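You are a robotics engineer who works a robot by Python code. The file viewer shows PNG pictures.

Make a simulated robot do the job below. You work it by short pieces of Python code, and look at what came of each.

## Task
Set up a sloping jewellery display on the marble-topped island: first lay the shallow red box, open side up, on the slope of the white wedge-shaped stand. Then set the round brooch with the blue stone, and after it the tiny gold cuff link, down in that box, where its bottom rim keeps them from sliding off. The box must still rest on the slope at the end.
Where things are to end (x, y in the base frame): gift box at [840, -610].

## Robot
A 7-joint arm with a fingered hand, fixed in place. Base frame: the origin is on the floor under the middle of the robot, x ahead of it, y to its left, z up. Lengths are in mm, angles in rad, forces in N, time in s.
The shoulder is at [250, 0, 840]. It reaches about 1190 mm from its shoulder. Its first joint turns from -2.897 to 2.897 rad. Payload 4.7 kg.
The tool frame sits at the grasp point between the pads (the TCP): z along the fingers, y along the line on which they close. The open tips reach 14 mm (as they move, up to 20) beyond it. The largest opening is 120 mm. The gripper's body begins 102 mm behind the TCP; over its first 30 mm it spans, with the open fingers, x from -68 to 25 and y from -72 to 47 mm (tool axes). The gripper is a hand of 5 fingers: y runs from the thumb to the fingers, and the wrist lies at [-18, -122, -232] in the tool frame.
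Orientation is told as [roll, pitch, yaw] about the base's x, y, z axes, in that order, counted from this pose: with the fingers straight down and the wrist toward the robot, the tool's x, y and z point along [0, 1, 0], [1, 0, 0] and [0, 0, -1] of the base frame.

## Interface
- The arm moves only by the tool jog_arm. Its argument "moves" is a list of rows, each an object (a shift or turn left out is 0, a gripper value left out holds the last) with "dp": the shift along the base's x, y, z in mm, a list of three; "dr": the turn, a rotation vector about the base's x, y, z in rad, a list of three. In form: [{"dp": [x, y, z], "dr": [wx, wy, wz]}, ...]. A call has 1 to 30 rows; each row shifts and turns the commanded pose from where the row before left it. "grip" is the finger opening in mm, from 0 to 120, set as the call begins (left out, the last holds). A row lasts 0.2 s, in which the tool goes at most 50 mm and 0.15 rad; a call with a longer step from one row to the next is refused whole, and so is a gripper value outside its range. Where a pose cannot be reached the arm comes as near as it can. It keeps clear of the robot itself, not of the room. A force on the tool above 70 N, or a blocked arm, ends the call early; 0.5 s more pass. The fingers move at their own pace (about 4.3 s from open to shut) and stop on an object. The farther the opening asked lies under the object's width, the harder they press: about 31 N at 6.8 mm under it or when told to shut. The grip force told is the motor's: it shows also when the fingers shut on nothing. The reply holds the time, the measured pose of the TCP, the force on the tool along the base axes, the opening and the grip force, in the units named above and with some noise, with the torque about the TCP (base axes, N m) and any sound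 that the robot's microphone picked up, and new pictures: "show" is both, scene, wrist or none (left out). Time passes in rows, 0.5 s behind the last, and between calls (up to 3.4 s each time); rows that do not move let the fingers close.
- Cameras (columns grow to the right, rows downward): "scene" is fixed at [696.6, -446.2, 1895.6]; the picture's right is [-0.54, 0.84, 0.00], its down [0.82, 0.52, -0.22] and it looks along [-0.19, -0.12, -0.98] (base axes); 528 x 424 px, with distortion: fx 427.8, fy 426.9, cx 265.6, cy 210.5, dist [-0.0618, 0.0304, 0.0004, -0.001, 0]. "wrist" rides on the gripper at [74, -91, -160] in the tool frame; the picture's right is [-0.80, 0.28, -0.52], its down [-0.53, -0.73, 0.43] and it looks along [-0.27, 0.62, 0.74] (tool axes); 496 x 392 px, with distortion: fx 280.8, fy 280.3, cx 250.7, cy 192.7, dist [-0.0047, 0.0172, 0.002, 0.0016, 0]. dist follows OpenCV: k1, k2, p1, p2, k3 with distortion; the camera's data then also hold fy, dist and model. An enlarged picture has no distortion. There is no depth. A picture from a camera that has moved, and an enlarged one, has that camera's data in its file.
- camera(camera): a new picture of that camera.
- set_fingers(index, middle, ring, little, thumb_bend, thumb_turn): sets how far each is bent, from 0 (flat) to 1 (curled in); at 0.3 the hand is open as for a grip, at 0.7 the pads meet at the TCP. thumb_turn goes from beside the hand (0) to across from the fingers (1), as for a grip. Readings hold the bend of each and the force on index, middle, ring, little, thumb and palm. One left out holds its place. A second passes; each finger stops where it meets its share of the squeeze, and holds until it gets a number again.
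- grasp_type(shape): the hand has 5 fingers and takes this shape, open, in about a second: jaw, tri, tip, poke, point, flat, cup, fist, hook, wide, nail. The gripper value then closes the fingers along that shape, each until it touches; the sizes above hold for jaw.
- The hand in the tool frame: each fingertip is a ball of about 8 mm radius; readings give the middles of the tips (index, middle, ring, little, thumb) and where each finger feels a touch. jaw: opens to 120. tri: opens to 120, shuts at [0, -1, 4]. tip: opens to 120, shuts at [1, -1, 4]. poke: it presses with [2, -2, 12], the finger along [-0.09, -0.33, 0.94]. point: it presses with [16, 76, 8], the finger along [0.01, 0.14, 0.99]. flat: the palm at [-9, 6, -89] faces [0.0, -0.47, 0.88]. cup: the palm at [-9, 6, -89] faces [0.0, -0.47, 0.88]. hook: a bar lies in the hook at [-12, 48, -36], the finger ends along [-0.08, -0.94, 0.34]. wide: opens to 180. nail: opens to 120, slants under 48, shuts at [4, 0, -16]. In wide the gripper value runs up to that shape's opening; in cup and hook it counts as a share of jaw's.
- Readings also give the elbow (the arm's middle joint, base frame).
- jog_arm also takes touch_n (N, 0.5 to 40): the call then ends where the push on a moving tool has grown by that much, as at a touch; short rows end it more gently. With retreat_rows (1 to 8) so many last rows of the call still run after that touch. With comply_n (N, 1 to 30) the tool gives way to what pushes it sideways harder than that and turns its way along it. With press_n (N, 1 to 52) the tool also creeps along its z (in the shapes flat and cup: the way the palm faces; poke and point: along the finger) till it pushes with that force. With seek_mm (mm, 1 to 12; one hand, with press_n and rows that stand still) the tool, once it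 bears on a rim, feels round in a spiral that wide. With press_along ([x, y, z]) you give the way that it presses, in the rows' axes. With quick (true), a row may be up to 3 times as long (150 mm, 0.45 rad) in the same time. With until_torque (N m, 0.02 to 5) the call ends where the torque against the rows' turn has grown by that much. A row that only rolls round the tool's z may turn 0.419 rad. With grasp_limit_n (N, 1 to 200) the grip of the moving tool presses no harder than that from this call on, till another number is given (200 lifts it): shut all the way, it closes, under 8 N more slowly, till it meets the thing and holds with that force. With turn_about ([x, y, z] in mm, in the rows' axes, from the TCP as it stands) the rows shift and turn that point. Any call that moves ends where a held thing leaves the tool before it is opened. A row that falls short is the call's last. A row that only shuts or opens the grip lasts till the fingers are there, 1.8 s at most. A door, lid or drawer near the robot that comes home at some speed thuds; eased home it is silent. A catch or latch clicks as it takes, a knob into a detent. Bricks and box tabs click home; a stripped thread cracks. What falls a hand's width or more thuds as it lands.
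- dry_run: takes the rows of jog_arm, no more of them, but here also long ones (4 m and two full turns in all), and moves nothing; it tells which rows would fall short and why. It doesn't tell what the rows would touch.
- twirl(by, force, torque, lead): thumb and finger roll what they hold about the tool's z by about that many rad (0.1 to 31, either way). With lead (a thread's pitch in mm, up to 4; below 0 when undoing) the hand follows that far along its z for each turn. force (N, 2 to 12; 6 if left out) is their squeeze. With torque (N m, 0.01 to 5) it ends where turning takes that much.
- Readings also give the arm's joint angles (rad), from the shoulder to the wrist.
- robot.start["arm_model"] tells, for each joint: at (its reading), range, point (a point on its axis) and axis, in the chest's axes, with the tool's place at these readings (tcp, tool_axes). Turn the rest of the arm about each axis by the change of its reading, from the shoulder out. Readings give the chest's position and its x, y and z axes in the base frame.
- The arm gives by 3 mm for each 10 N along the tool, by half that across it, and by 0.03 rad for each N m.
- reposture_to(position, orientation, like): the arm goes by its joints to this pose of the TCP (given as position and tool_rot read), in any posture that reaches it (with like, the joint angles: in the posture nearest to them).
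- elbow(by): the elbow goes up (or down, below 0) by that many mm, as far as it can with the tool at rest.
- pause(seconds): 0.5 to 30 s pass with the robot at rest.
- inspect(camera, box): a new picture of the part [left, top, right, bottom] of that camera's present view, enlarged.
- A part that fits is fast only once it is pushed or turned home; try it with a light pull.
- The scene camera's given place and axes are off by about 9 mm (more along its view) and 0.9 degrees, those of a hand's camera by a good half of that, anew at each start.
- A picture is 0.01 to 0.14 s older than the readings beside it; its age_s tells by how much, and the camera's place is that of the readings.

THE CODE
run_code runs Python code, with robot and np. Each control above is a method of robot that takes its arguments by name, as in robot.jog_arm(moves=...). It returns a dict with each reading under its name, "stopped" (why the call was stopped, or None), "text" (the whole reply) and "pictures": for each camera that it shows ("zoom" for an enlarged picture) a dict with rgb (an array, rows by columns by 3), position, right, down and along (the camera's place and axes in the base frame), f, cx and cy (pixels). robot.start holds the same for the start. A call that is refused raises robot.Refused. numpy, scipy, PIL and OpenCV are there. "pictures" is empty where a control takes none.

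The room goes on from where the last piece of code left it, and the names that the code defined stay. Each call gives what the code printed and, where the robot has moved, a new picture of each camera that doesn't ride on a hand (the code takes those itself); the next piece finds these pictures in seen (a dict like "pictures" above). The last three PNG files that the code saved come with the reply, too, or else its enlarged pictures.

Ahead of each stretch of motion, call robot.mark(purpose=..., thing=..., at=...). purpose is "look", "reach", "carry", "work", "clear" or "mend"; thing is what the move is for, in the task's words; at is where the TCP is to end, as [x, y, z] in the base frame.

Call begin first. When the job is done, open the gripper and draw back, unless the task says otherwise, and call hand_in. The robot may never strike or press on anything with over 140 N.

Request:
begin()

```text
The code runs in /workdir/runs/start0.
time_s: 0.0
position: [249.7, -450.5, 1238.7]
tool_rot: [0.0, 0.002, 0.001]
ft_force: [-0.5, 0.6, 0.2]
ft_torque: [-0.03, -0.03, 0.03]
grip_width: 119.7
gripper_force: 0.0
shape: jaw
bend: [0.3, 0.3, 0.3, 0.3, 0.3, 0.97]
finger forces: [0.0, 0.0, 0.0, 0.0, 0.1, 0.0]
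fingertips: [[6.6, 67.9, 3.8], [-12.7, 67.8, 4.3], [-33.0, 68.8, -0.2], [-50.7, 66.5, -21.9], [0.6, -68.5, 2.1]]
joint angles: [1.862, 0.047, -0.035, 1.309, 0.675, 1.932, -1.656]
elbow: [232.0, -54.2, 1326.1]
chest position: [257.8, -13.0, 842.2]
chest axes: [[1.0, 0.0, -0.0083], [0.0001, 0.9999, 0.0147], [0.0083, -0.0147, 0.9999]]
at 0 s; pictures: scene
```

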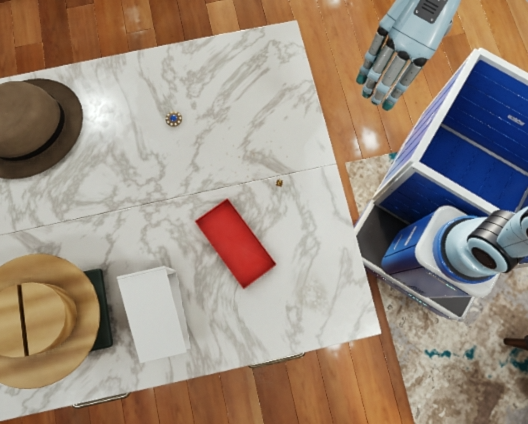

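```python
import numpy as np, cv2
from PIL import Image
np.set_printoptions(precision=3, suppress=True, linewidth=160)
s=robot.start
print(s.keys())
print(s['text'])
print(s['arm_model'])
for k,v in s['pictures'].items():
    print(k,{a:b for a,b in v.items() if a!='rgb'})
r=robot.camera(camera='wrist')
w0=r['pictures']['wrist']
print({a:b for a,b in w0.items() if a!='rgb'})
Image.fromarray(w0['rgb']).resize((992,784),Image.LANCZOS).save('w0.png')
sc0=s['pictures']['scene']
Image.fromarray(sc0['rgb']).resize((1584,1272),Image.LANCZOS).save('s0.png')
```

```text
dict_keys(['stopped', 'text', 'time_s', 'position', 'tool_rot', 'ft_force', 'ft_torque', 'grip_width', 'gripper_force', 'shape', 'bend', 'finger forces', 'fingertips', 'joint angles', 'elbow', 'chest position', 'chest axes', 'pictures', 'arm_model'])
time_s: 0.0
position: [249.7, -450.5, 1238.7]
tool_rot: [0.0, 0.002, 0.001]
ft_force: [-0.5, 0.6, 0.2]
ft_torque: [-0.03, -0.03, 0.03]
grip_width: 119.7
gripper_force: 0.0
shape: jaw
bend: [0.3, 0.3, 0.3, 0.3, 0.3, 0.97]
finger forces: [0.0, 0.0, 0.0, 0.0, 0.1, 0.0]
fingertips: [[6.6, 67.9, 3.8], [-12.7, 67.8, 4.3], [-33.0, 68.8, -0.2], [-50.7, 66.5, -21.9], [0.6, -68.5, 2.1]]
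joint angles: [1.862, 0.047, -0.035, 1.309, 0.675, 1.932, -1.656]
elbow: [232.0, -54.2, 1326.1]
chest position: [257.8, -13.0, 842.2]
chest axes: [[1.0, 0.0, -0.0083], [0.0001, 0.9999, 0.0147], [0.0083, -0.0147, 0.9999]]
{'at': [1.86244, 0.0473, -0.03421, 1.30935, 0.67562, 1.93243, -1.65667], 'range': [[-2.86234, 2.86234], [-1.46608, 2.05949], [-0.45379, 1.65806], [0.03491, 2.56563], [-2.86234, 2.86234], [-2.00713, 2.00713], [-3.00197, 3.00197]], 'point': [[-5.6, 9.9, -162.9], [-6.9, 12.3, -2.9], [-12.2, 4.8, 240.7], [-27.4, -35.4, 484.4], [-63.6, -152.8, 561.0], [-146.2, -424.7, 636.6], [-103.2, -426.3, 581.4]], 'axis': [[0.0083, -0.0147, -0.9999], [0.9577, -0.2876, 0.0121], [0.9577, -0.2876, 0.0121], [0.9577, -0.2876, 0.0121], [-0.2809, -0.9247, 0.257], [0.7865, -0.0683, 0.6138], [0.6138, -0.0231, -0.7891]], 'slides': [False, False, False, False, False, False, False], 'tcp': [-20.2, -413.5, 405.8], 'tool_axes': [[0.0004, 0.9996, -0.0289], [0.9999, 0.0001, 0.0151], [0.0151, -0.0289, -0.9995]]}
scene {'position': array([ 696.6, -446.2, 1895.6]), 'right': array([-0.538,  0.843,  0.   ]), 'down': array([ 0.823,  0.524, -0.22 ]), 'along': array([-0.185, -0.118, -0.976]), 'f': 427.8, 'cx': 265.6, 'cy': 210.5, 'fy': 426.9, 'dist': array([-0.062,  0.03 ,  0.   , -0.001,  0.   ]), 'model': 'radial', 'age_s': 0.018}
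wrist {'position': array([ 160.6, -375.3, 1400. ]), 'right': array([ 0.278, -0.804,  0.526]), 'down': array([-0.733, -0.531, -0.425]), 'along': array([ 0.621, -0.267, -0.737]), 'f': 280.8, 'cx': 250.7, 'cy': 192.7, 'fy': 280.3, 'dist': array([-0.005,  0.017,  0.002,  0.002,  0.   ]), 'model': 'radial', 'age_s': 0.029}
{'position': array([ 160.6, -375.3, 1400. ]), 'right': array([ 0.278, -0.804,  0.526]), 'down': array([-0.733, -0.531, -0.425]), 'along': array([ 0.621, -0.267, -0.737]), 'f': 280.8, 'cx': 250.7, 'cy': 192.7, 'fy': 280.3, 'dist': array([-0.005,  0.017,  0.002,  0.002,  0.   ]), 'model': 'radial', 'age_s': 0.029}
at 0 s; pictures: w0.png, s0.png
```

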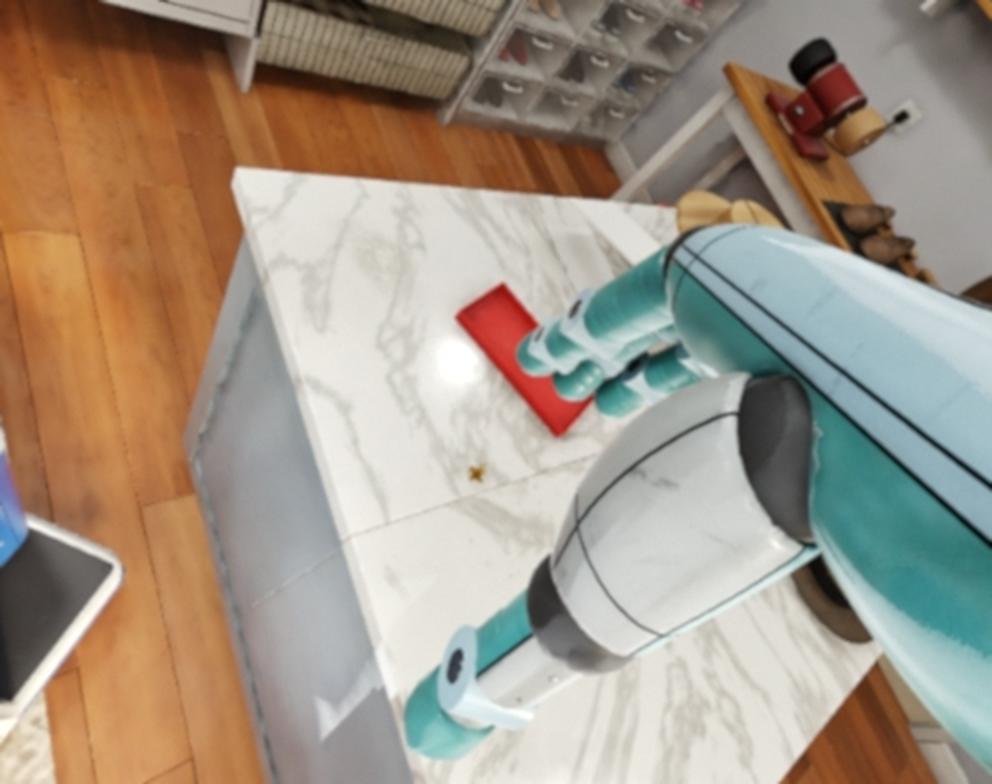

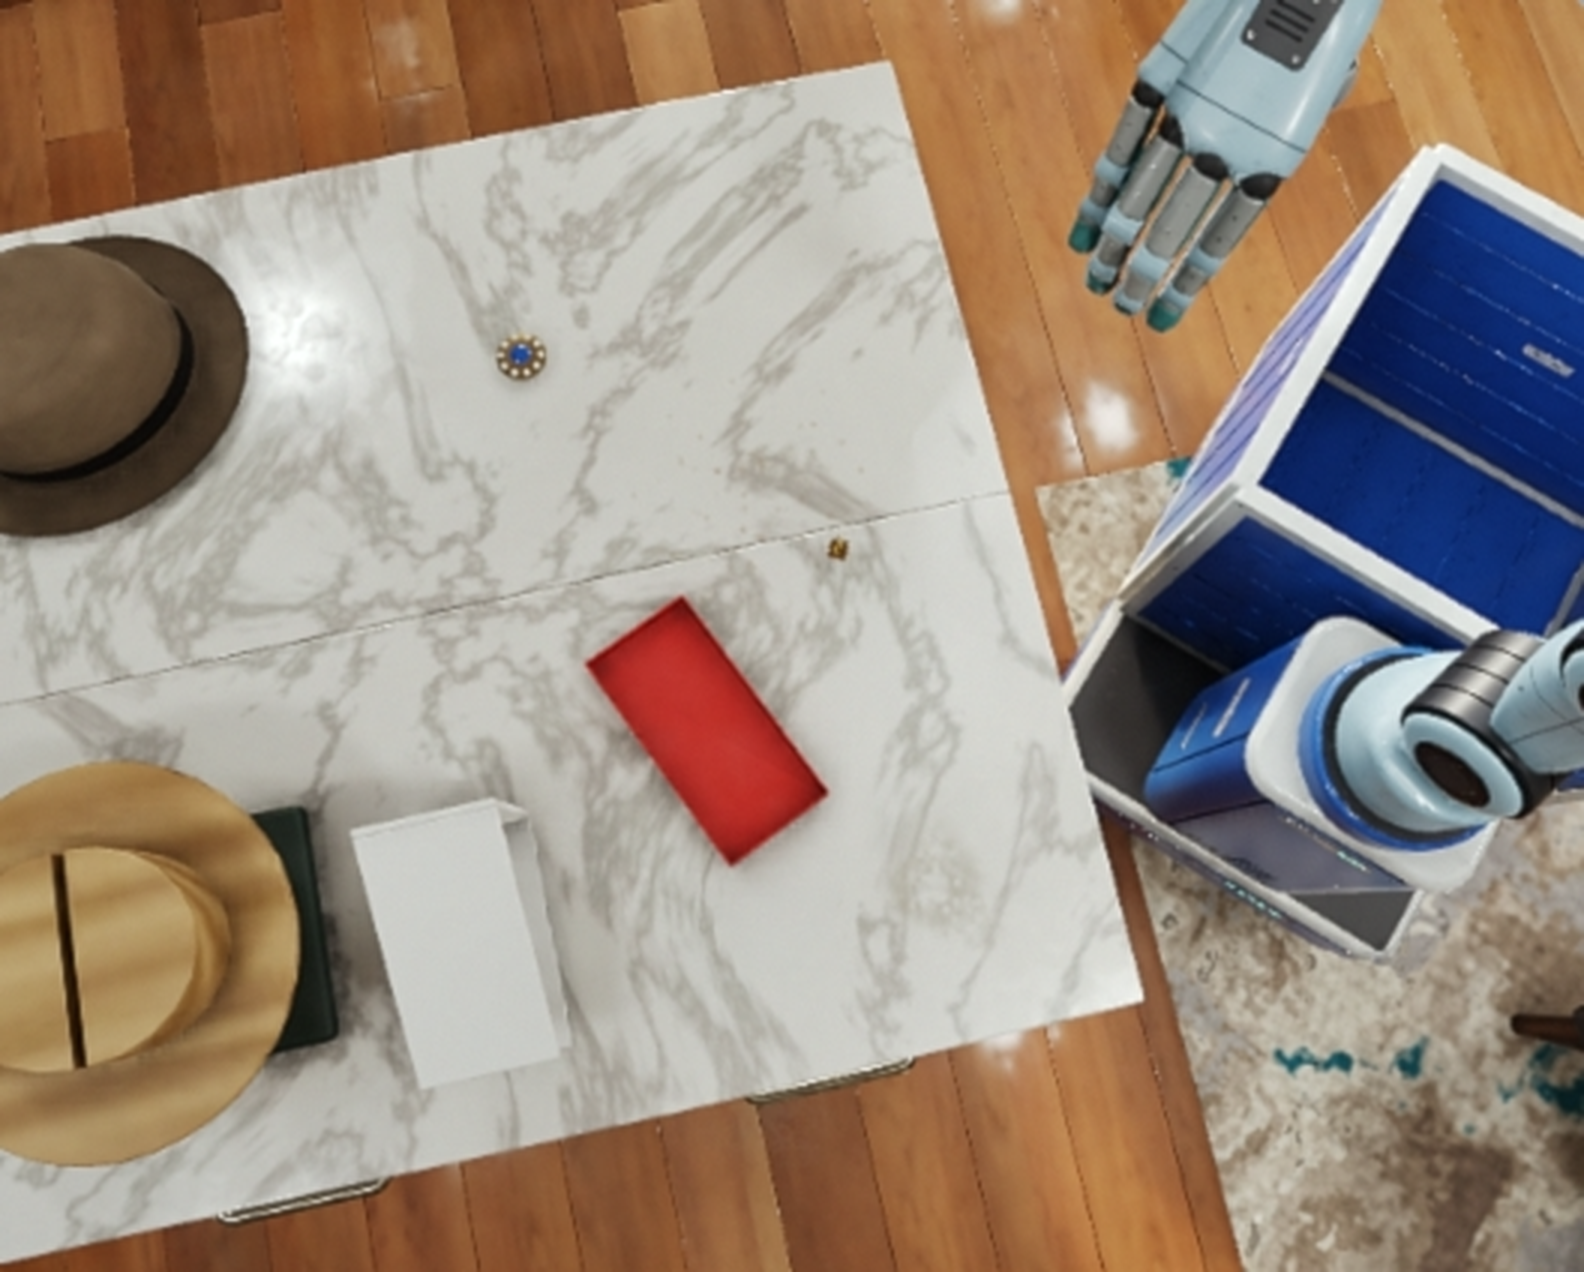

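```python
Z={}
def zoom(cam,box,name):
    r=robot.inspect(camera=cam,box=box)
    p=r['pictures']['zoom']; Z[name]=p
    print(name,p['rgb'].shape,{a:b for a,b in p.items() if a!='rgb'})
    Image.fromarray(p['rgb']).save(name+'.png')
    return p
zoom('scene',[100,255,210,375],'stand')
zoom('scene',[185,190,290,295],'box')
zoom('scene',[259,163,299,203],'cuff')
```

```text
stand (425, 528, 3) {'position': array([ 696.6, -446.2, 1895.6]), 'right': array([-0.538,  0.843,  0.   ]), 'down': array([ 0.823,  0.524, -0.22 ]), 'along': array([-0.185, -0.118, -0.976]), 'f': 1481.5, 'cx': 651.3, 'cy': -154.6, 'age_s': 0.018}
box (425, 528, 3) {'position': array([ 696.6, -446.2, 1895.6]), 'right': array([-0.538,  0.843,  0.   ]), 'down': array([ 0.823,  0.524, -0.22 ]), 'along': array([-0.185, -0.118, -0.976]), 'f': 1723.0, 'cx': 377.4, 'cy': 82.6, 'age_s': 0.018}
cuff (425, 528, 3) {'position': array([ 696.6, -446.2, 1895.6]), 'right': array([-0.538,  0.843,  0.   ]), 'down': array([ 0.823,  0.524, -0.22 ]), 'along': array([-0.185, -0.118, -0.976]), 'f': 4534.6, 'cx': 121.7, 'cy': 504.9, 'age_s': 0.018}
at 0 s; pictures: stand.png, box.png, cuff.png
```

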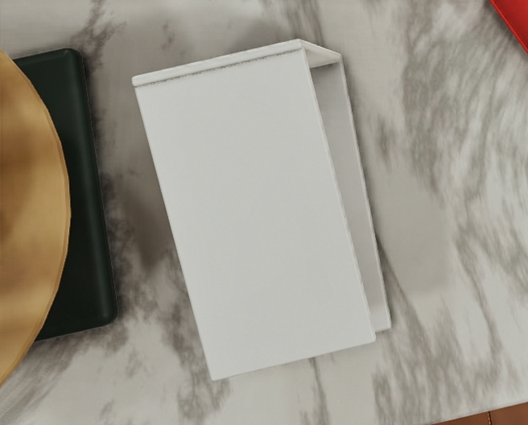

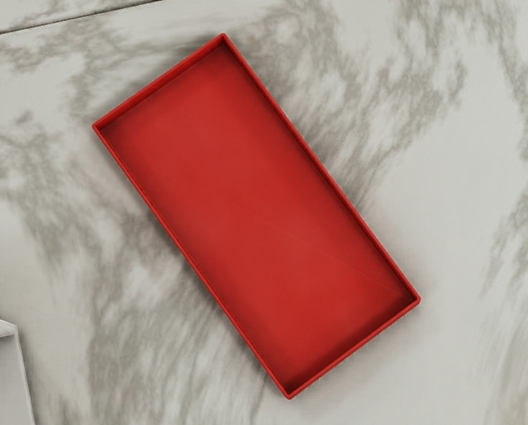

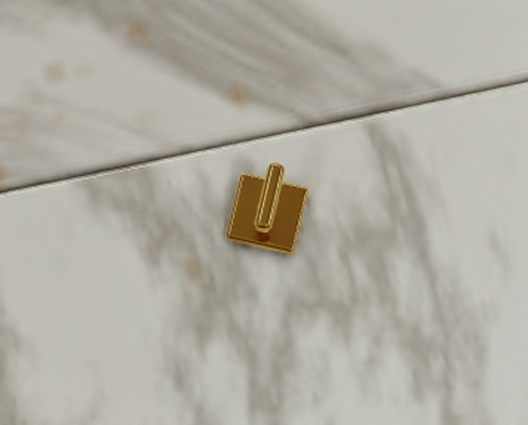

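```python
zoom('scene',[154,99,194,139],'brooch')
zoom('wrist',[208,210,268,260],'wcuff')
zoom('wrist',[215,90,355,230],'wbox')
```

```text
brooch (425, 528, 3) {'position': array([ 696.6, -446.2, 1895.6]), 'right': array([-0.538,  0.843,  0.   ]), 'down': array([ 0.823,  0.524, -0.22 ]), 'along': array([-0.185, -0.118, -0.976]), 'f': 4459.9, 'cx': 1224.0, 'cy': 1174.3, 'age_s': 0.018}
wcuff (388, 496, 3) {'position': array([ 160.6, -375.3, 1400. ]), 'right': array([ 0.278, -0.804,  0.526]), 'down': array([-0.733, -0.531, -0.425]), 'along': array([ 0.621, -0.267, -0.737]), 'f': 2176.8, 'cx': 346.5, 'cy': -134.3, 'age_s': 0.029}
wbox (388, 496, 3) {'position': array([ 160.6, -375.3, 1400. ]), 'right': array([ 0.278, -0.804,  0.526]), 'down': array([-0.733, -0.531, -0.425]), 'along': array([ 0.621, -0.267, -0.737]), 'f': 775.2, 'cx': 153.5, 'cy': 284.8, 'age_s': 0.029}
at 0 s; pictures: brooch.png, wcuff.png, wbox.png
```

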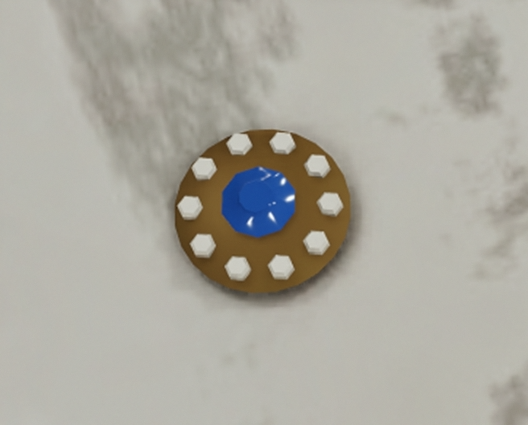

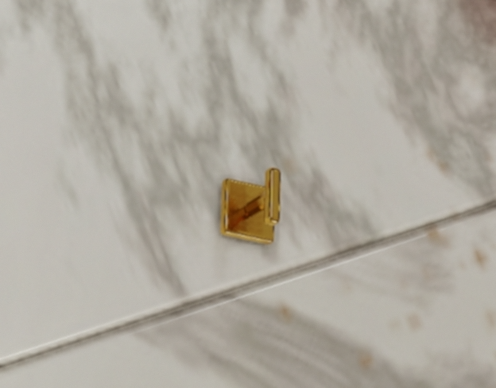

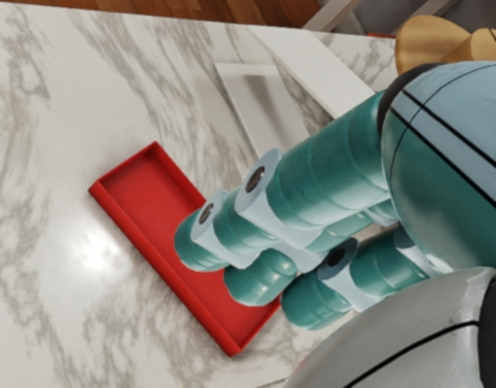

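```python
zoom('wrist',[270,92,340,142],'wstand')
zoom('scene',[150,258,190,290],'st1')
zoom('scene',[165,330,205,362],'st2')
for n in ['wstand','st1','st2']:
    im=Image.open(n+'.png'); im.resize((im.width*2,im.height*2),Image.LANCZOS).save(n+'.png')
```

```text
wstand (388, 496, 3) {'position': array([ 160.6, -375.3, 1400. ]), 'right': array([ 0.278, -0.804,  0.526]), 'down': array([-0.733, -0.531, -0.425]), 'along': array([ 0.621, -0.267, -0.737]), 'f': 1990.5, 'cx': -136.7, 'cy': 732.6, 'age_s': 0.029}
st1 (425, 528, 3) {'position': array([ 696.6, -446.2, 1895.6]), 'right': array([-0.538,  0.843,  0.   ]), 'down': array([ 0.823,  0.524, -0.22 ]), 'along': array([-0.185, -0.118, -0.976]), 'f': 5587.1, 'cx': 1517.1, 'cy': -622.3, 'age_s': 0.018}
st2 (425, 528, 3) {'position': array([ 696.6, -446.2, 1895.6]), 'right': array([-0.538,  0.843,  0.   ]), 'down': array([ 0.823,  0.524, -0.22 ]), 'along': array([-0.185, -0.118, -0.976]), 'f': 5529.4, 'cx': 1313.3, 'cy': -1555.8, 'age_s': 0.018}
at 0 s; pictures: wstand.png, st1.png, st2.png
```

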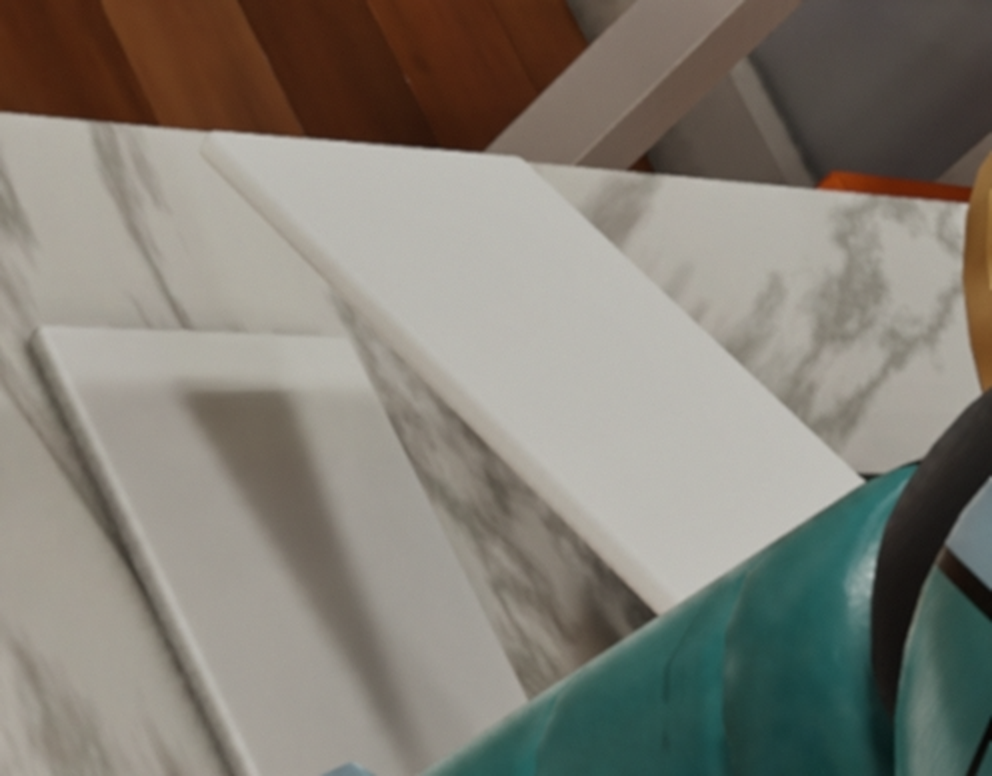

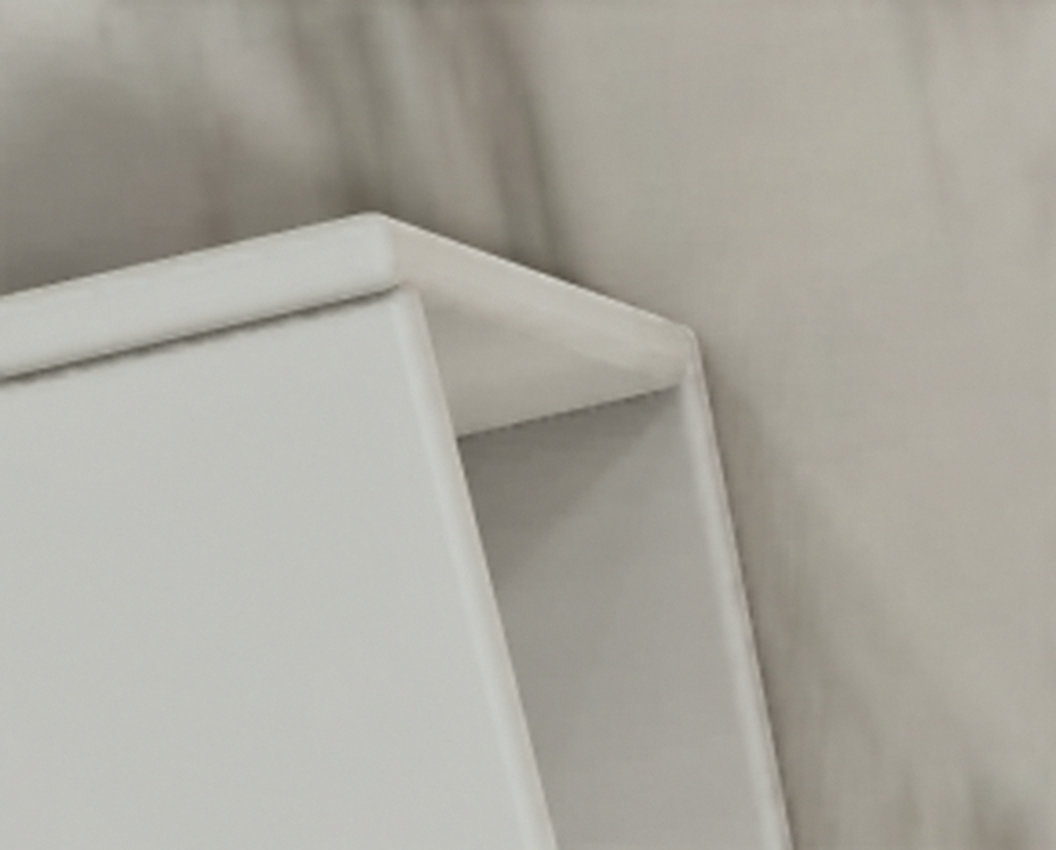

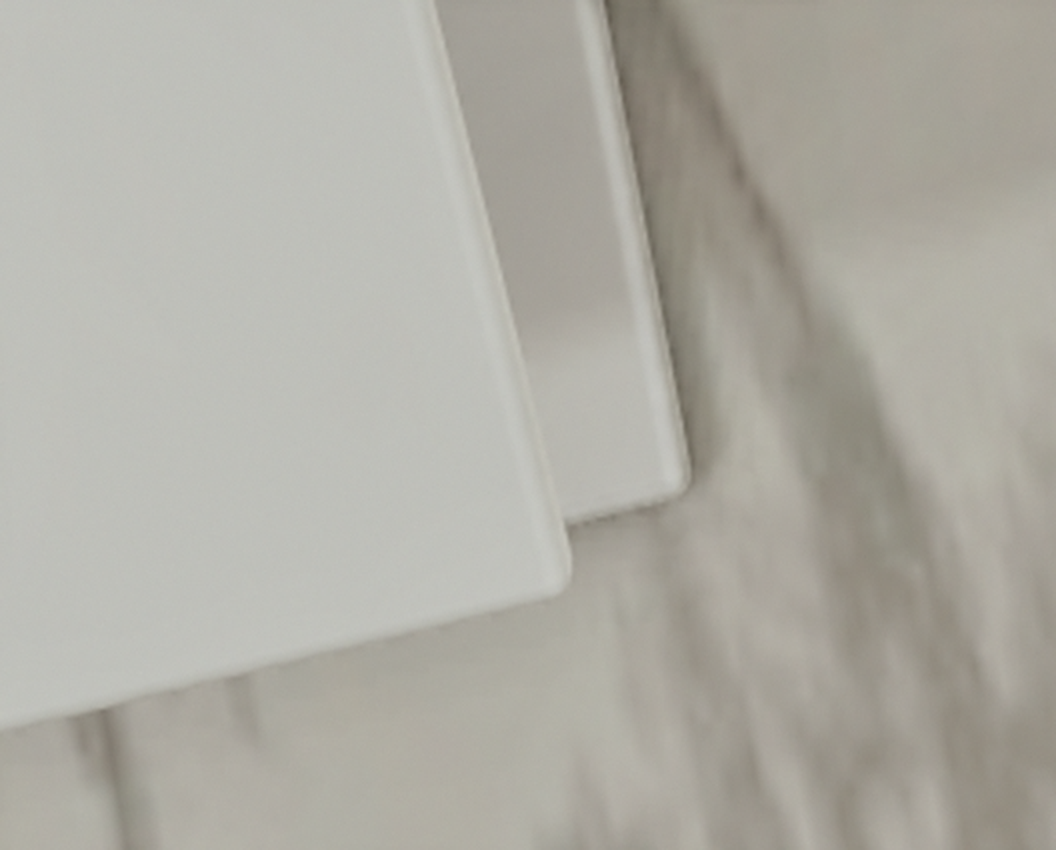

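```python
def ray(p,uv):
    u,v=uv
    if 'dist' in p:
        K=np.array([[p['f'],0,p['cx']],[0,p['fy'],p['cy']],[0,0,1]])
        x,y=cv2.undistortPoints(np.array([[[u,v]]],float),K,np.array(p['dist'],float))[0,0]
    else:
        x,y=(u-p['cx'])/p['f'],(v-p['cy'])/p['f']
    d=x*p['right']+y*p['down']+p['along']
    return np.array(p['position'],float),d/np.linalg.norm(d)
def tri(*obs):
    A=np.zeros((3,3));b=np.zeros(3);R=[]
    for p,uv in obs:
        o,d=ray(p,uv);M=np.eye(3)-np.outer(d,d);A+=M;b+=M@o;R.append((o,M))
    X=np.linalg.solve(A,b)
    return X,[round(float(np.linalg.norm(M@(X-o))),1) for o,M in R]
def onz(p,uv,z):
    o,d=ray(p,uv);return o+d*(z-o[2])/d[2]
def proj(p,X):
    X=np.atleast_2d(X)-p['position']
    c=np.stack([X@p['right'],X@p['down'],X@p['along']],1)
    if 'dist' in p:
        K=np.array([[p['f'],0,p['cx']],[0,p['fy'],p['cy']],[0,0,1]])
        return cv2.projectPoints(c,np.zeros(3),np.zeros(3),K,np.array(p['dist'],float))[0][:,0]
    return np.stack([c[:,0]/c[:,2]*p['f']+p['cx'],c[:,1]/c[:,2]*p['f']+p['cy']],1)
print('table corner',tri((sc0,(1141/3-.33,999/3-.33)),(w0,(236/2-.25,168/2-.25))))
print('seam end',tri((sc0,(1007/3-.33,492/3-.33)),(w0,(345/2,539/2))))
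print('box c1',tri((Z['box'],(420,299)),(Z['wbox'],(96,181))))
print('box c2',tri((Z['box'],(289,399)),(Z['wbox'],(157,141))))
print('box c3',tri((Z['box'],(224,33)),(Z['wbox'],(240,351))))
print('cuff bar',tri((Z['cuff'],(269,197)),(Z['wcuff'],(274,195))))
print('cuff plate',tri((Z['cuff'],(266.5,213)),(Z['wcuff'],(249,211))))
print('slope low',tri((Z['st2'],(560/2,588/2)),(Z['wstand'],(212/2,133/2))))
print('base low',tri((Z['st2'],(683/2,490/2)),(Z['wstand'],(42/2,328/2))))
```

```text
table corner (array([ 608.542, -195.646,  924.651]), [6.6, 6.6])
seam end (array([ 324.593, -475.954,  916.958]), [9.7, 9.7])
box c1 (array([ 606.684, -469.433,  939.914]), [6.9, 6.9])
box c2 (array([ 691.133, -501.778,  940.536]), [5.8, 5.8])
box c3 (array([ 540.304, -643.982,  938.32 ]), [8.4, 8.4])
cuff bar (array([ 441.449, -564.343,  938.602]), [8.2, 8.2])
cuff plate (array([ 441.337, -564.475,  925.436]), [8.3, 8.3])
slope low (array([ 862.402, -527.421,  985.945]), [5.9, 5.9])
base low (array([ 860.991, -528.625,  927.978]), [6.1, 6.1])
at 0 s; pictures: none, as the robot has not moved
```

```python
import time
from scipy.spatial.transform import Rotation as Rot
def tiles(cam,x0,y0,x1,y1,w,h):
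    T=[]
    nx=int(np.ceil((x1-x0)/w));ny=int(np.ceil((y1-y0)/h))
    for xa in np.linspace(x0,x1-w,nx):
        for ya in np.linspace(y0,y1-h,ny):
            r=robot.inspect(camera=cam,box=[int(xa),int(ya),int(xa+w),int(ya+h)])
            T.append(r['pictures']['zoom'])
    return T,r
t=time.time()
TS,_=tiles('scene',70,20,400,400,110,88)
TW0,r=tiles('wrist',110,80,430,392,110,86)
print(time.time()-t,len(TS),len(TW0)); print(r['text'])
def ortho(T,z,xr,yr,res):
    xs=np.arange(xr[0],xr[1],res);ys=np.arange(yr[0],yr[1],res)
    X,Y=np.meshgrid(xs,ys[::-1]);P=np.stack([X,Y,np.full_like(X,z)],-1).reshape(-1,3)
    out=np.zeros(X.shape+(3,),np.float32);W=np.zeros(X.shape,np.float32)
    for p in T:
        uv=proj(p,P).reshape(X.shape+(2,)).astype(np.float32)
        h,w=p['rgb'].shape[:2]
        wt=np.clip(np.minimum(np.minimum(uv[...,0],w-1-uv[...,0]),np.minimum(uv[...,1],h-1-uv[...,1])),0,30)
        wt*=(((P-p['position'])@p['along'])>0).reshape(X.shape)
        if wt.max()==0: continue
        im=cv2.remap(p['rgb'],uv[...,0],uv[...,1],cv2.INTER_LINEAR)
        out+=im*wt[...,None];W+=wt
    return (out/np.maximum(W,1e-6)[...,None]).astype(np.uint8),X,Y
oS,X,Y=ortho(TS,921.,(100,1000),(-1000,-150),0.75)
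oW,X,Y=ortho(TW0,921.,(100,1000),(-1000,-150),0.75)
Image.fromarray(oS).save('oS.png');Image.fromarray(oW).save('oW.png')
```

```text
7.063900709152222 15 12
4.53 times; it has an f, cx and cy of its own
at 0 s; pictures: oS.png, oW.png
```

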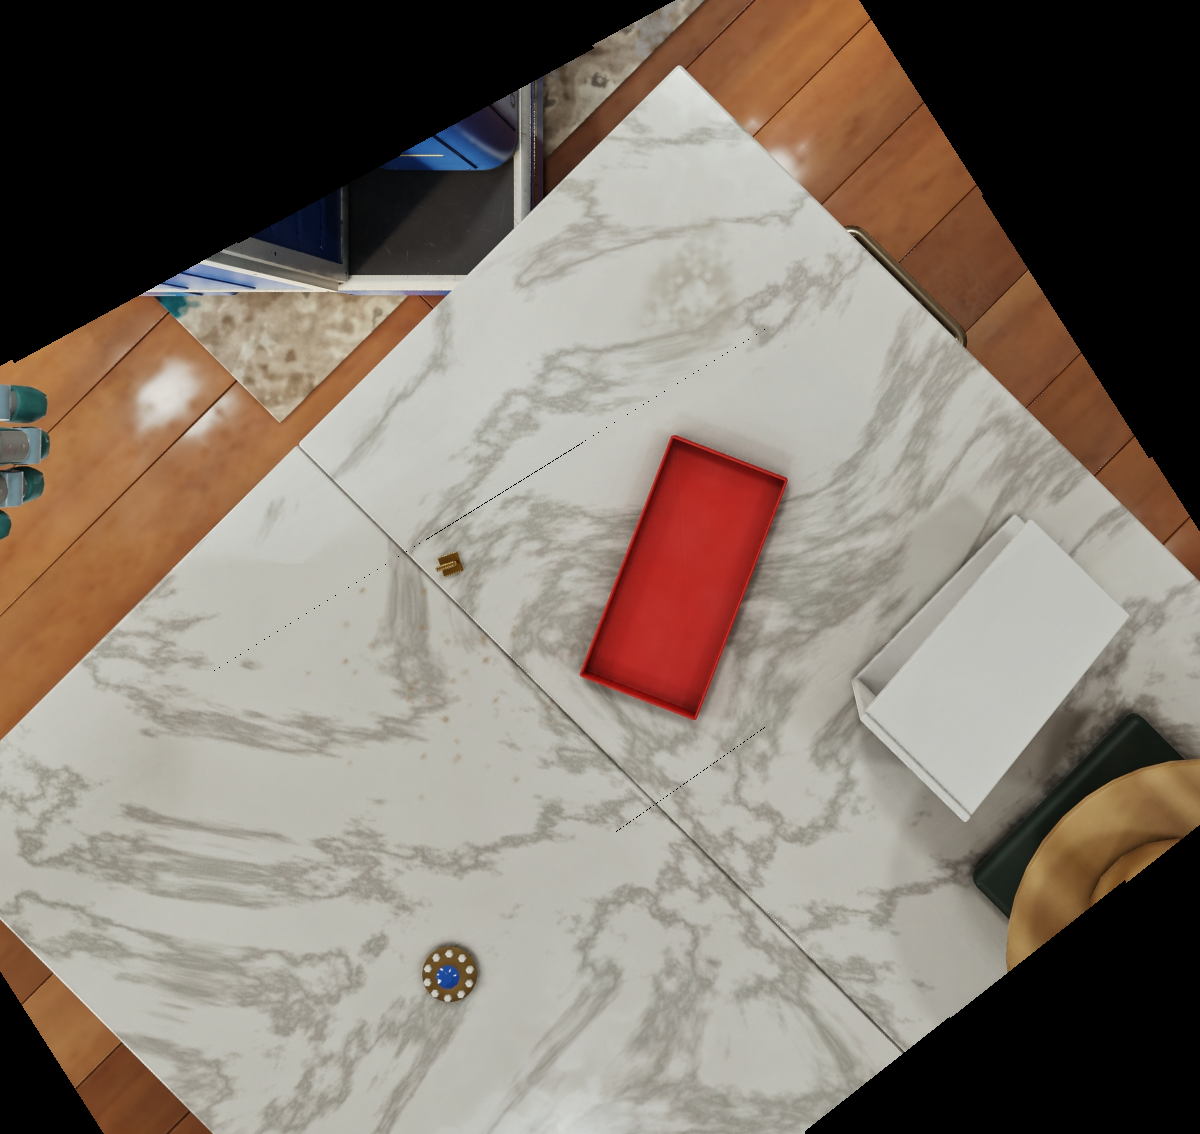

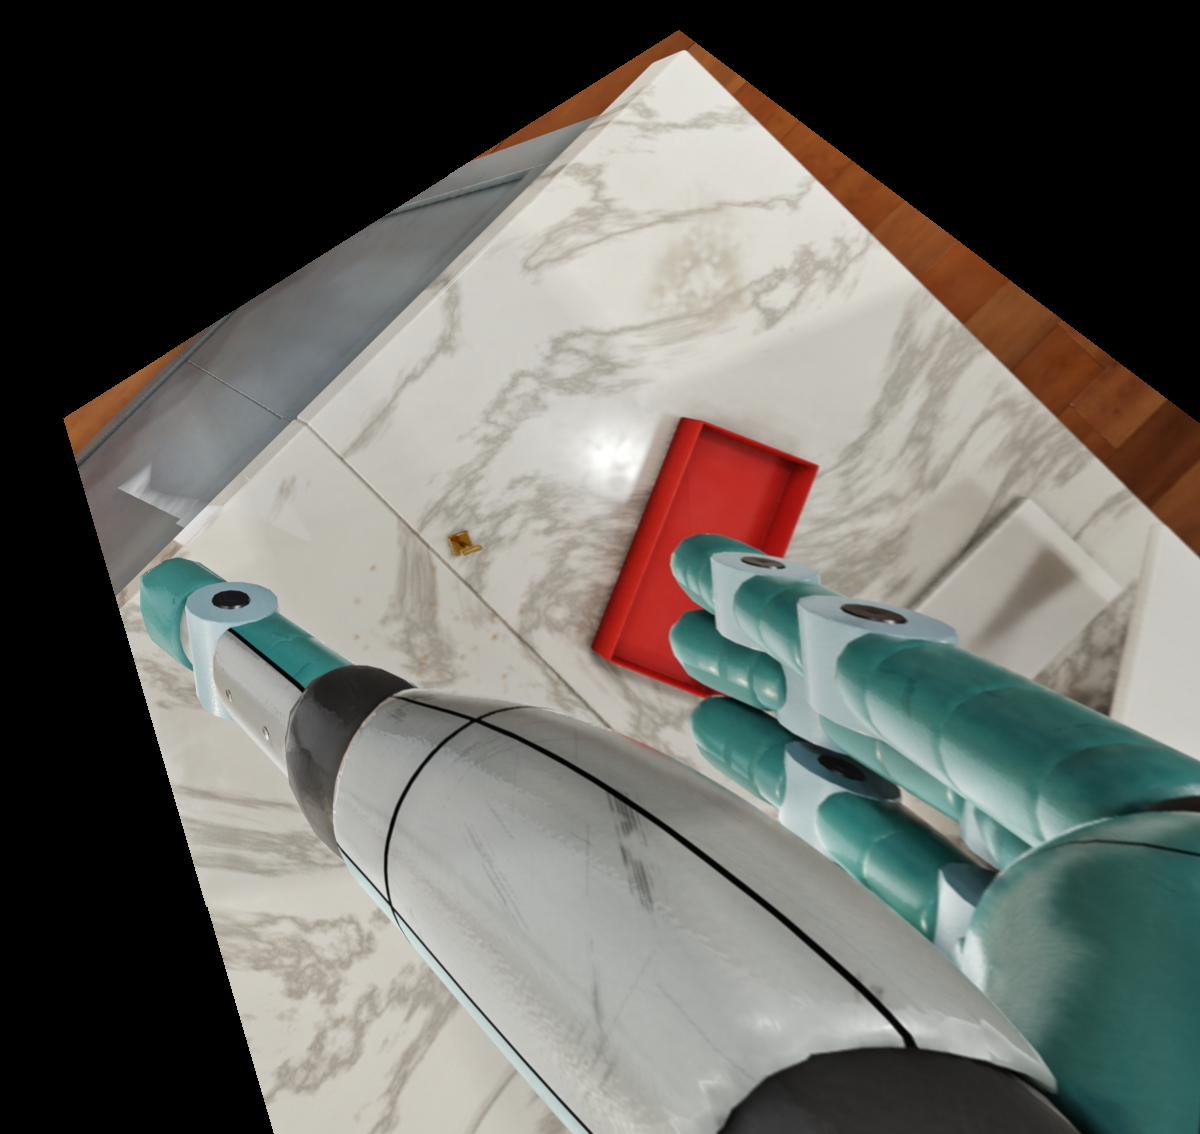

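```python
R0=np.array([[0,1,0],[1,0,0],[0,0,-1.]]).T
def Rtool(rpy): return Rot.from_euler('xyz',rpy).as_matrix()@R0
def rpy_of(R): return Rot.from_matrix(R@R0.T).as_euler('xyz')
def tipsW(r): return np.array(r['position'])+np.array(r['fingertips'])@Rtool(r['tool_rot']).T
def drawtips(p,r,name,sc=2):
    im=cv2.resize(p['rgb'],None,fx=sc,fy=sc,interpolation=cv2.INTER_CUBIC)
    for t in tipsW(r):
        uv=(proj(p,t)[0]+.5)*sc-.5; rad=8*p['f']/((t-p['position'])@p['along'])*sc
        cv2.circle(im,(int(uv[0]),int(uv[1])),int(rad),(255,255,0),1);cv2.circle(im,(int(uv[0]),int(uv[1])),2,(255,0,0),-1)
        print(name,uv)
    Image.fromarray(im).save(name+'.png')
p=zoom('scene',[345,50,425,120],'stips');drawtips(p,s,'stips')
p=zoom('wrist',[245,150,335,220],'wtips');drawtips(p,s,'wtips')
p=zoom('wrist',[185,315,275,385],'wthumb');drawtips(p,s,'wthumb')
```

```text
stips (425, 528, 3) {'position': array([ 696.6, -446.2, 1895.6]), 'right': array([-0.538,  0.843,  0.   ]), 'down': array([ 0.823,  0.524, -0.22 ]), 'along': array([-0.185, -0.118, -0.976]), 'f': 2511.6, 'cx': -446.7, 'cy': 960.1, 'age_s': 0.018}
stips [553.283 759.903]
stips [434.036 693.849]
stips [313.988 614.356]
stips [247.368 464.706]
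stips [969.474  10.089]
wtips (388, 496, 3) {'position': array([ 160.6, -375.3, 1400. ]), 'right': array([ 0.278, -0.804,  0.526]), 'down': array([-0.733, -0.531, -0.425]), 'along': array([ 0.621, -0.267, -0.737]), 'f': 1547.8, 'cx': 31.5, 'cy': 236.6, 'age_s': 0.029}
wtips [218.704 363.572]
wtips [409.239 500.141]
wtips [644.333 602.116]
wtips [1008.113  633.313]
wtips [-342.021 2373.792]
wthumb (388, 496, 3) {'position': array([ 160.6, -375.3, 1400. ]), 'right': array([ 0.278, -0.804,  0.526]), 'down': array([-0.733, -0.531, -0.425]), 'along': array([ 0.621, -0.267, -0.737]), 'f': 1547.8, 'cx': 362.5, 'cy': -671.1, 'age_s': 0.029}
wthumb [  880.704 -1451.828]
wthumb [ 1071.239 -1315.259]
wthumb [ 1306.333 -1213.284]
wthumb [ 1670.113 -1182.087]
wthumb [319.979 558.392]
at 0 s; pictures: stips.png, wtips.png, wthumb.png
```

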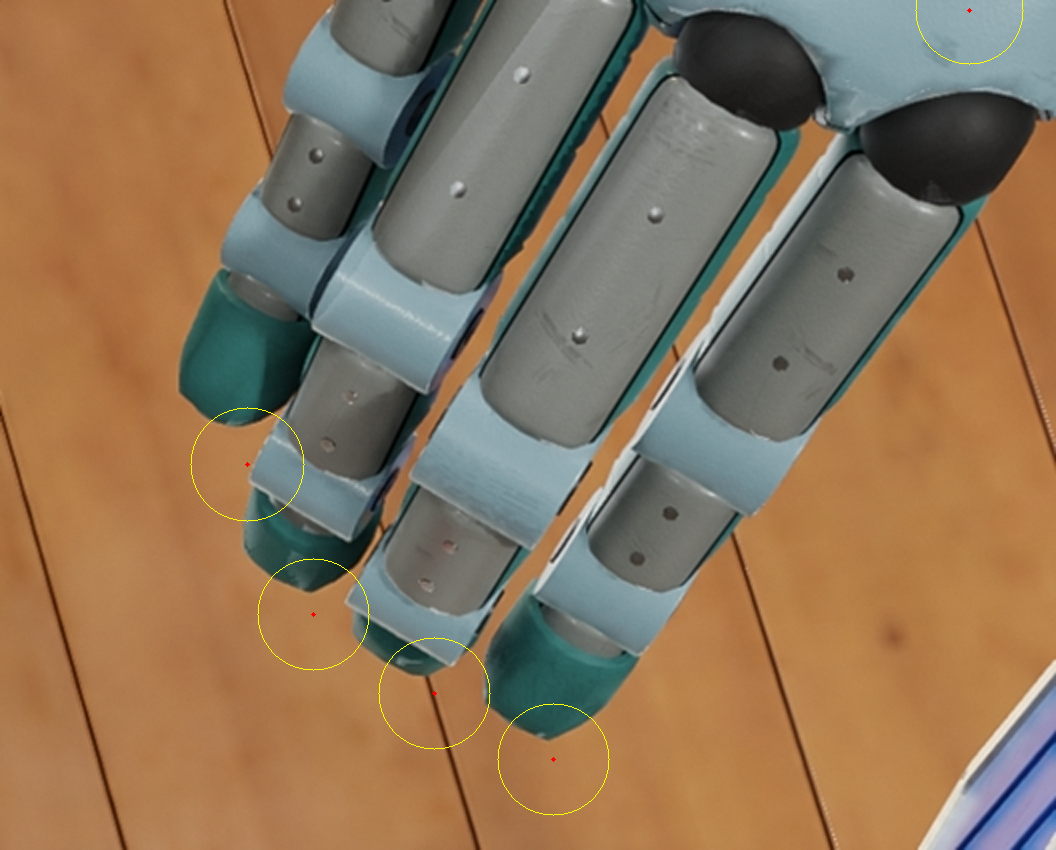

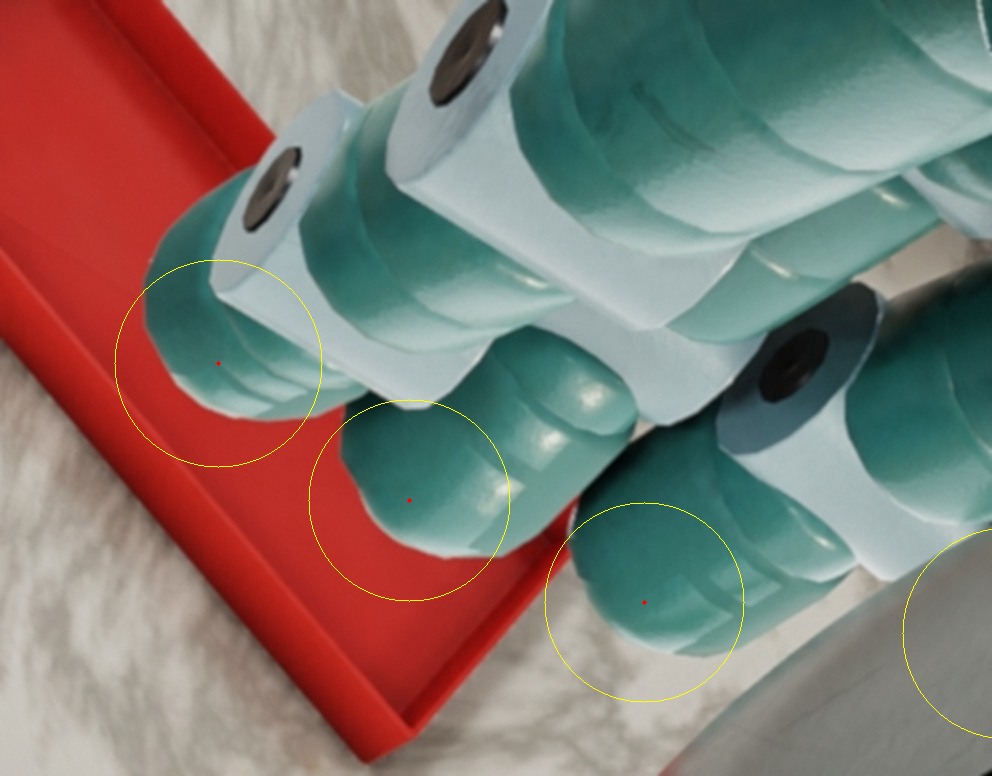

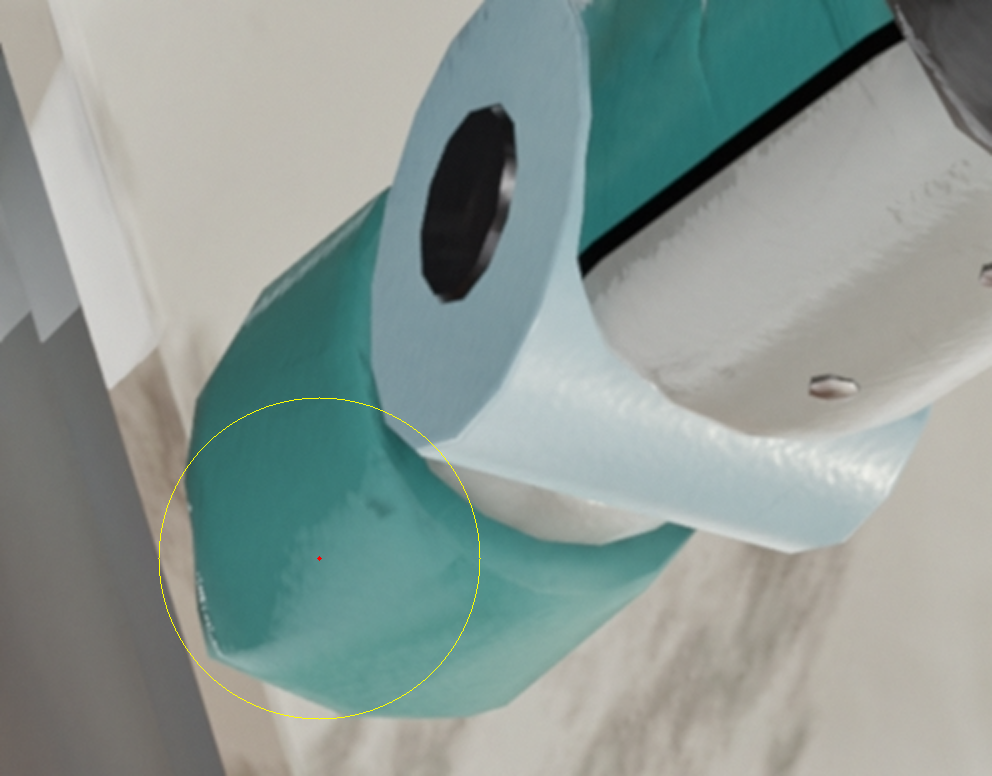

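```python
from scipy.optimize import least_squares
def axes(p): 
    M=np.stack([p['right'],p['down'],p['along']],1);U,_,Vt=np.linalg.svd(M);return U@Vt
def nrm(p,X):
    c=(np.atleast_2d(X)-p['position'])@np.stack([p['right'],p['down'],p['along']],1);return c[:,:2]/c[:,2:]
def hp(im):
    g=cv2.cvtColor(im,cv2.COLOR_RGB2GRAY).astype(np.float32)
    return cv2.GaussianBlur(g,(0,0),1.0)-cv2.GaussianBlur(g,(0,0),6)
def marble(im):
    f=im.astype(int)
    m=(f.min(2)>70)&(f[...,0]-f[...,2]>-3)&(f[...,0]-f[...,2]<45)&(abs(f[...,0]-f[...,1])<20)
    return cv2.morphologyEx(m.astype(np.uint8),cv2.MORPH_CLOSE,np.ones((3,3),np.uint8))
def match(TA,TB,z=921.,xr=(150,1050),yr=(-1050,-180),res=0.6,half=22,srch=50,step=20,thr=0.7,excl=()):
    a,X,Y=ortho(TA,z,xr,yr,res);b,_,_=ortho(TB,z,xr,yr,res)
    a=cv2.medianBlur(a,3);b=cv2.medianBlur(b,3)
    ha,hb=hp(a),hp(b);ma,mb=marble(a),marble(b)
    PA=[];PB=[]
    for i in range(half+srch,a.shape[0]-half-srch,step):
        for j in range(half+srch,a.shape[1]-half-srch,step):
            if mb[i-half:i+half+1,j-half:j+half+1].mean()<0.995: continue
            t=hb[i-half:i+half+1,j-half:j+half+1]
            if t.std()<1.5: continue
            c=cv2.matchTemplate(ha[i-half-srch:i+half+srch+1,j-half-srch:j+half+srch+1],t,cv2.TM_CCOEFF_NORMED)
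            _,mx,_,(u,v)=cv2.minMaxLoc(c)
            if mx<thr or u in(0,2*srch) or v in(0,2*srch): continue
            H=np.array([[c[v,u+1]+c[v,u-1]-2*mx,(c[v+1,u+1]+c[v-1,u-1]-c[v+1,u-1]-c[v-1,u+1])/4],[0,c[v+1,u]+c[v-1,u]-2*mx]]);H[1,0]=H[0,1]
            ev=np.linalg.eigvalsh(-H)
            if ev[0]<0.15*ev[1]: continue
            d=-np.linalg.solve(H,[(c[v,u+1]-c[v,u-1])/2,(c[v+1,u]-c[v-1,u])/2])
            du,dv=u+d[0]-srch,v+d[1]-srch
            PB.append([X[i,j],Y[i,j],z]);PA.append([X[i,j]+du*res,Y[i,j]-dv*res,z])
    PA=np.array(PA);PB=np.array(PB)
    Hm,inl=cv2.findHomography(PA[:,:2],PB[:,:2],cv2.RANSAC,0.7);inl=inl[:,0]>0
    print('matches',len(PA),inl.sum(),'mean shift',(PA-PB)[inl].mean(0))
    return nrm(TA[0],PA[inl]),nrm(TB[0],PB[inl])
M=[(TW0[0],)+match(TS,TW0)]
def n_of(p,uv,sc=1): return (((np.array(uv,float)+.5)/sc-.5)-[p['cx'],p['cy']])/p['f']
tw=tipsW(s)
KN=[('s',Z['stips'],tw[i],n_of(Z['stips'],uv,2),2.0) for i,uv in enumerate([(546,680),(416,618),(304,533),(236,370)])]
KN+=[('w',Z['wtips'],tw[i],n_of(Z['wtips'],uv,2),2.0) for i,uv in enumerate([(248,316),(443,455),(672,553)])]
KN+=[('w',Z['wthumb'],tw[4],n_of(Z['wthumb'],(348,553),2),1.5)]
def corr(p,e):
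    A=axes(p);return p['position']+A@e[:3],A@Rot.from_rotvec(e[3:6]).as_matrix()
def hit(o,A,n,z):
    d=np.c_[n,np.ones(len(n))]@A.T;return o+d*((z-o[2])/d[:,2])[:,None]
ZP=[]
def resid(x):
    es,ew,z=x[:6],x[6:12],x[12]
    out=[es[:3]/[5,5,8],es[3:]/0.009,ew[:3]/[3,3,4],ew[3:]/0.005]
    o,A=corr(sc0,es)
    for k,(p,na,nb) in enumerate(M):
        ek=x[13+6*k:19+6*k]
        o2,A2=corr(p,ew+ek);out+=[ek[:3]/0.4,ek[3:]/0.0015]
        out.append(((hit(o,A,na,z)-hit(o2,A2,nb,z))[:,:2]/(0.3*max(1,np.sqrt(len(na)/60)))).ravel())
    for c,p,X,n,sg in KN:
        o2,A2=corr(p,es if c=='s' else ew);q=(X-o2)@A2
        out.append((q[:2]-n*q[2])/sg)
    for zz,sg in ZP: out.append([(z-zz)/sg])
    return np.concatenate(out)
def solve():
    global E,ZT
    x0=np.zeros(13+6*len(M));x0[12]=921
    q=least_squares(resid,x0,x_scale='jac');E=q.x;ZT=E[12]
    sd=np.sqrt(np.diag(np.linalg.inv(q.jac.T@q.jac)))
    print('cost',2*q.cost,len(q.fun));print('scene',E[:6],sd[:6]);print('wrist',E[6:12],sd[6:12]);print('z',ZT,sd[12]);print(E[13:].reshape(-1,6))
def C(p):
    if np.allclose(p['position'],sc0['position']): e=E[:6]
    else:
        e=E[6:12].copy()
        for k,m in enumerate(M):
            if np.allclose(m[0]['position'],p['position'],atol=1e-6): e+=E[13+6*k:19+6*k]
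    o,A=corr(p,e);q=dict(p);q.update(position=o,right=A[:,0],down=A[:,1],along=A[:,2]);return q
solve()
def report():
    global G
    G={}
    for n,o in dict(c1=(('box',(420,299)),('wbox',(96,181))),c2=(('box',(289,399)),('wbox',(157,141))),c3=(('box',(224,33)),('wtips',(416/2,738/2))),
      bar=(('cuff',(269,197)),('wcuff',(274,195))),plate=(('cuff',(266.5,213)),('wcuff',(249,211))),
      slow=(('st2',(560/2,588/2)),('wstand',(212/2,133/2))),blow=(('st2',(683/2,490/2)),('wstand',(42/2,328/2)))).items():
        G[n],e=tri(*[(C(Z[a]),b) for a,b in o]);print(n,G[n],e)
report()
```

```text
matches 495 449 mean shift [ -6.248 -16.88    0.   ]
cost 59.417386736583104 932
scene [-3.18   1.043 15.774 -0.01   0.013 -0.   ] [2.34  1.993 4.92  0.001 0.002 0.004]
wrist [-1.033  1.346  1.157 -0.006 -0.003 -0.003] [0.866 1.035 1.685 0.002 0.002 0.003]
z 913.9266824554135 2.7081383698138954
[[ 0.068  0.044 -0.072 -0.001  0.    -0.   ]]
c1 [ 607.511 -464.544  930.117] [0.1, 0.1]
c2 [ 691.183 -496.831  931.531] [1.2, 1.2]
c3 [ 539.883 -638.45   931.857] [0.8, 0.8]
bar [ 441.994 -559.293  929.086] [0.2, 0.2]
plate [ 441.826 -559.361  915.735] [0.2, 0.2]
slow [ 860.97  -522.66   977.548] [0.4, 0.4]
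blow [ 859.756 -523.552  919.073] [0.8, 0.8]
at 0 s; pictures: none, as the robot has not moved
```

```python
for n,b in dict(bx1=[258,250,288,276],bx2=[230,274,260,300],bx3=[212,188,242,214],bx4=[183,208,213,234],st3=[105,265,137,291],st4=[126,348,158,374]).items():
    Z[n]=robot.inspect(camera='scene',box=b)['pictures']['zoom']
for n,b in dict(wb1=[220,136,262,168],wb3=[262,194,304,226]).items():
    Z[n]=robot.inspect(camera='wrist',box=b)['pictures']['zoom']
Image.fromarray(np.vstack([np.hstack([Z['bx1']['rgb'],Z['bx2']['rgb']]),np.hstack([Z['bx3']['rgb'],Z['bx4']['rgb']])])).save('a.png')
Image.fromarray(np.hstack([Z['st3']['rgb'],Z['st4']['rgb']])).save('b.png')
Image.fromarray(np.hstack([Z['wb1']['rgb'],Z['wb3']['rgb']])).save('c.png')
```

```text
at 0 s; pictures: a.png, b.png, c.png
```

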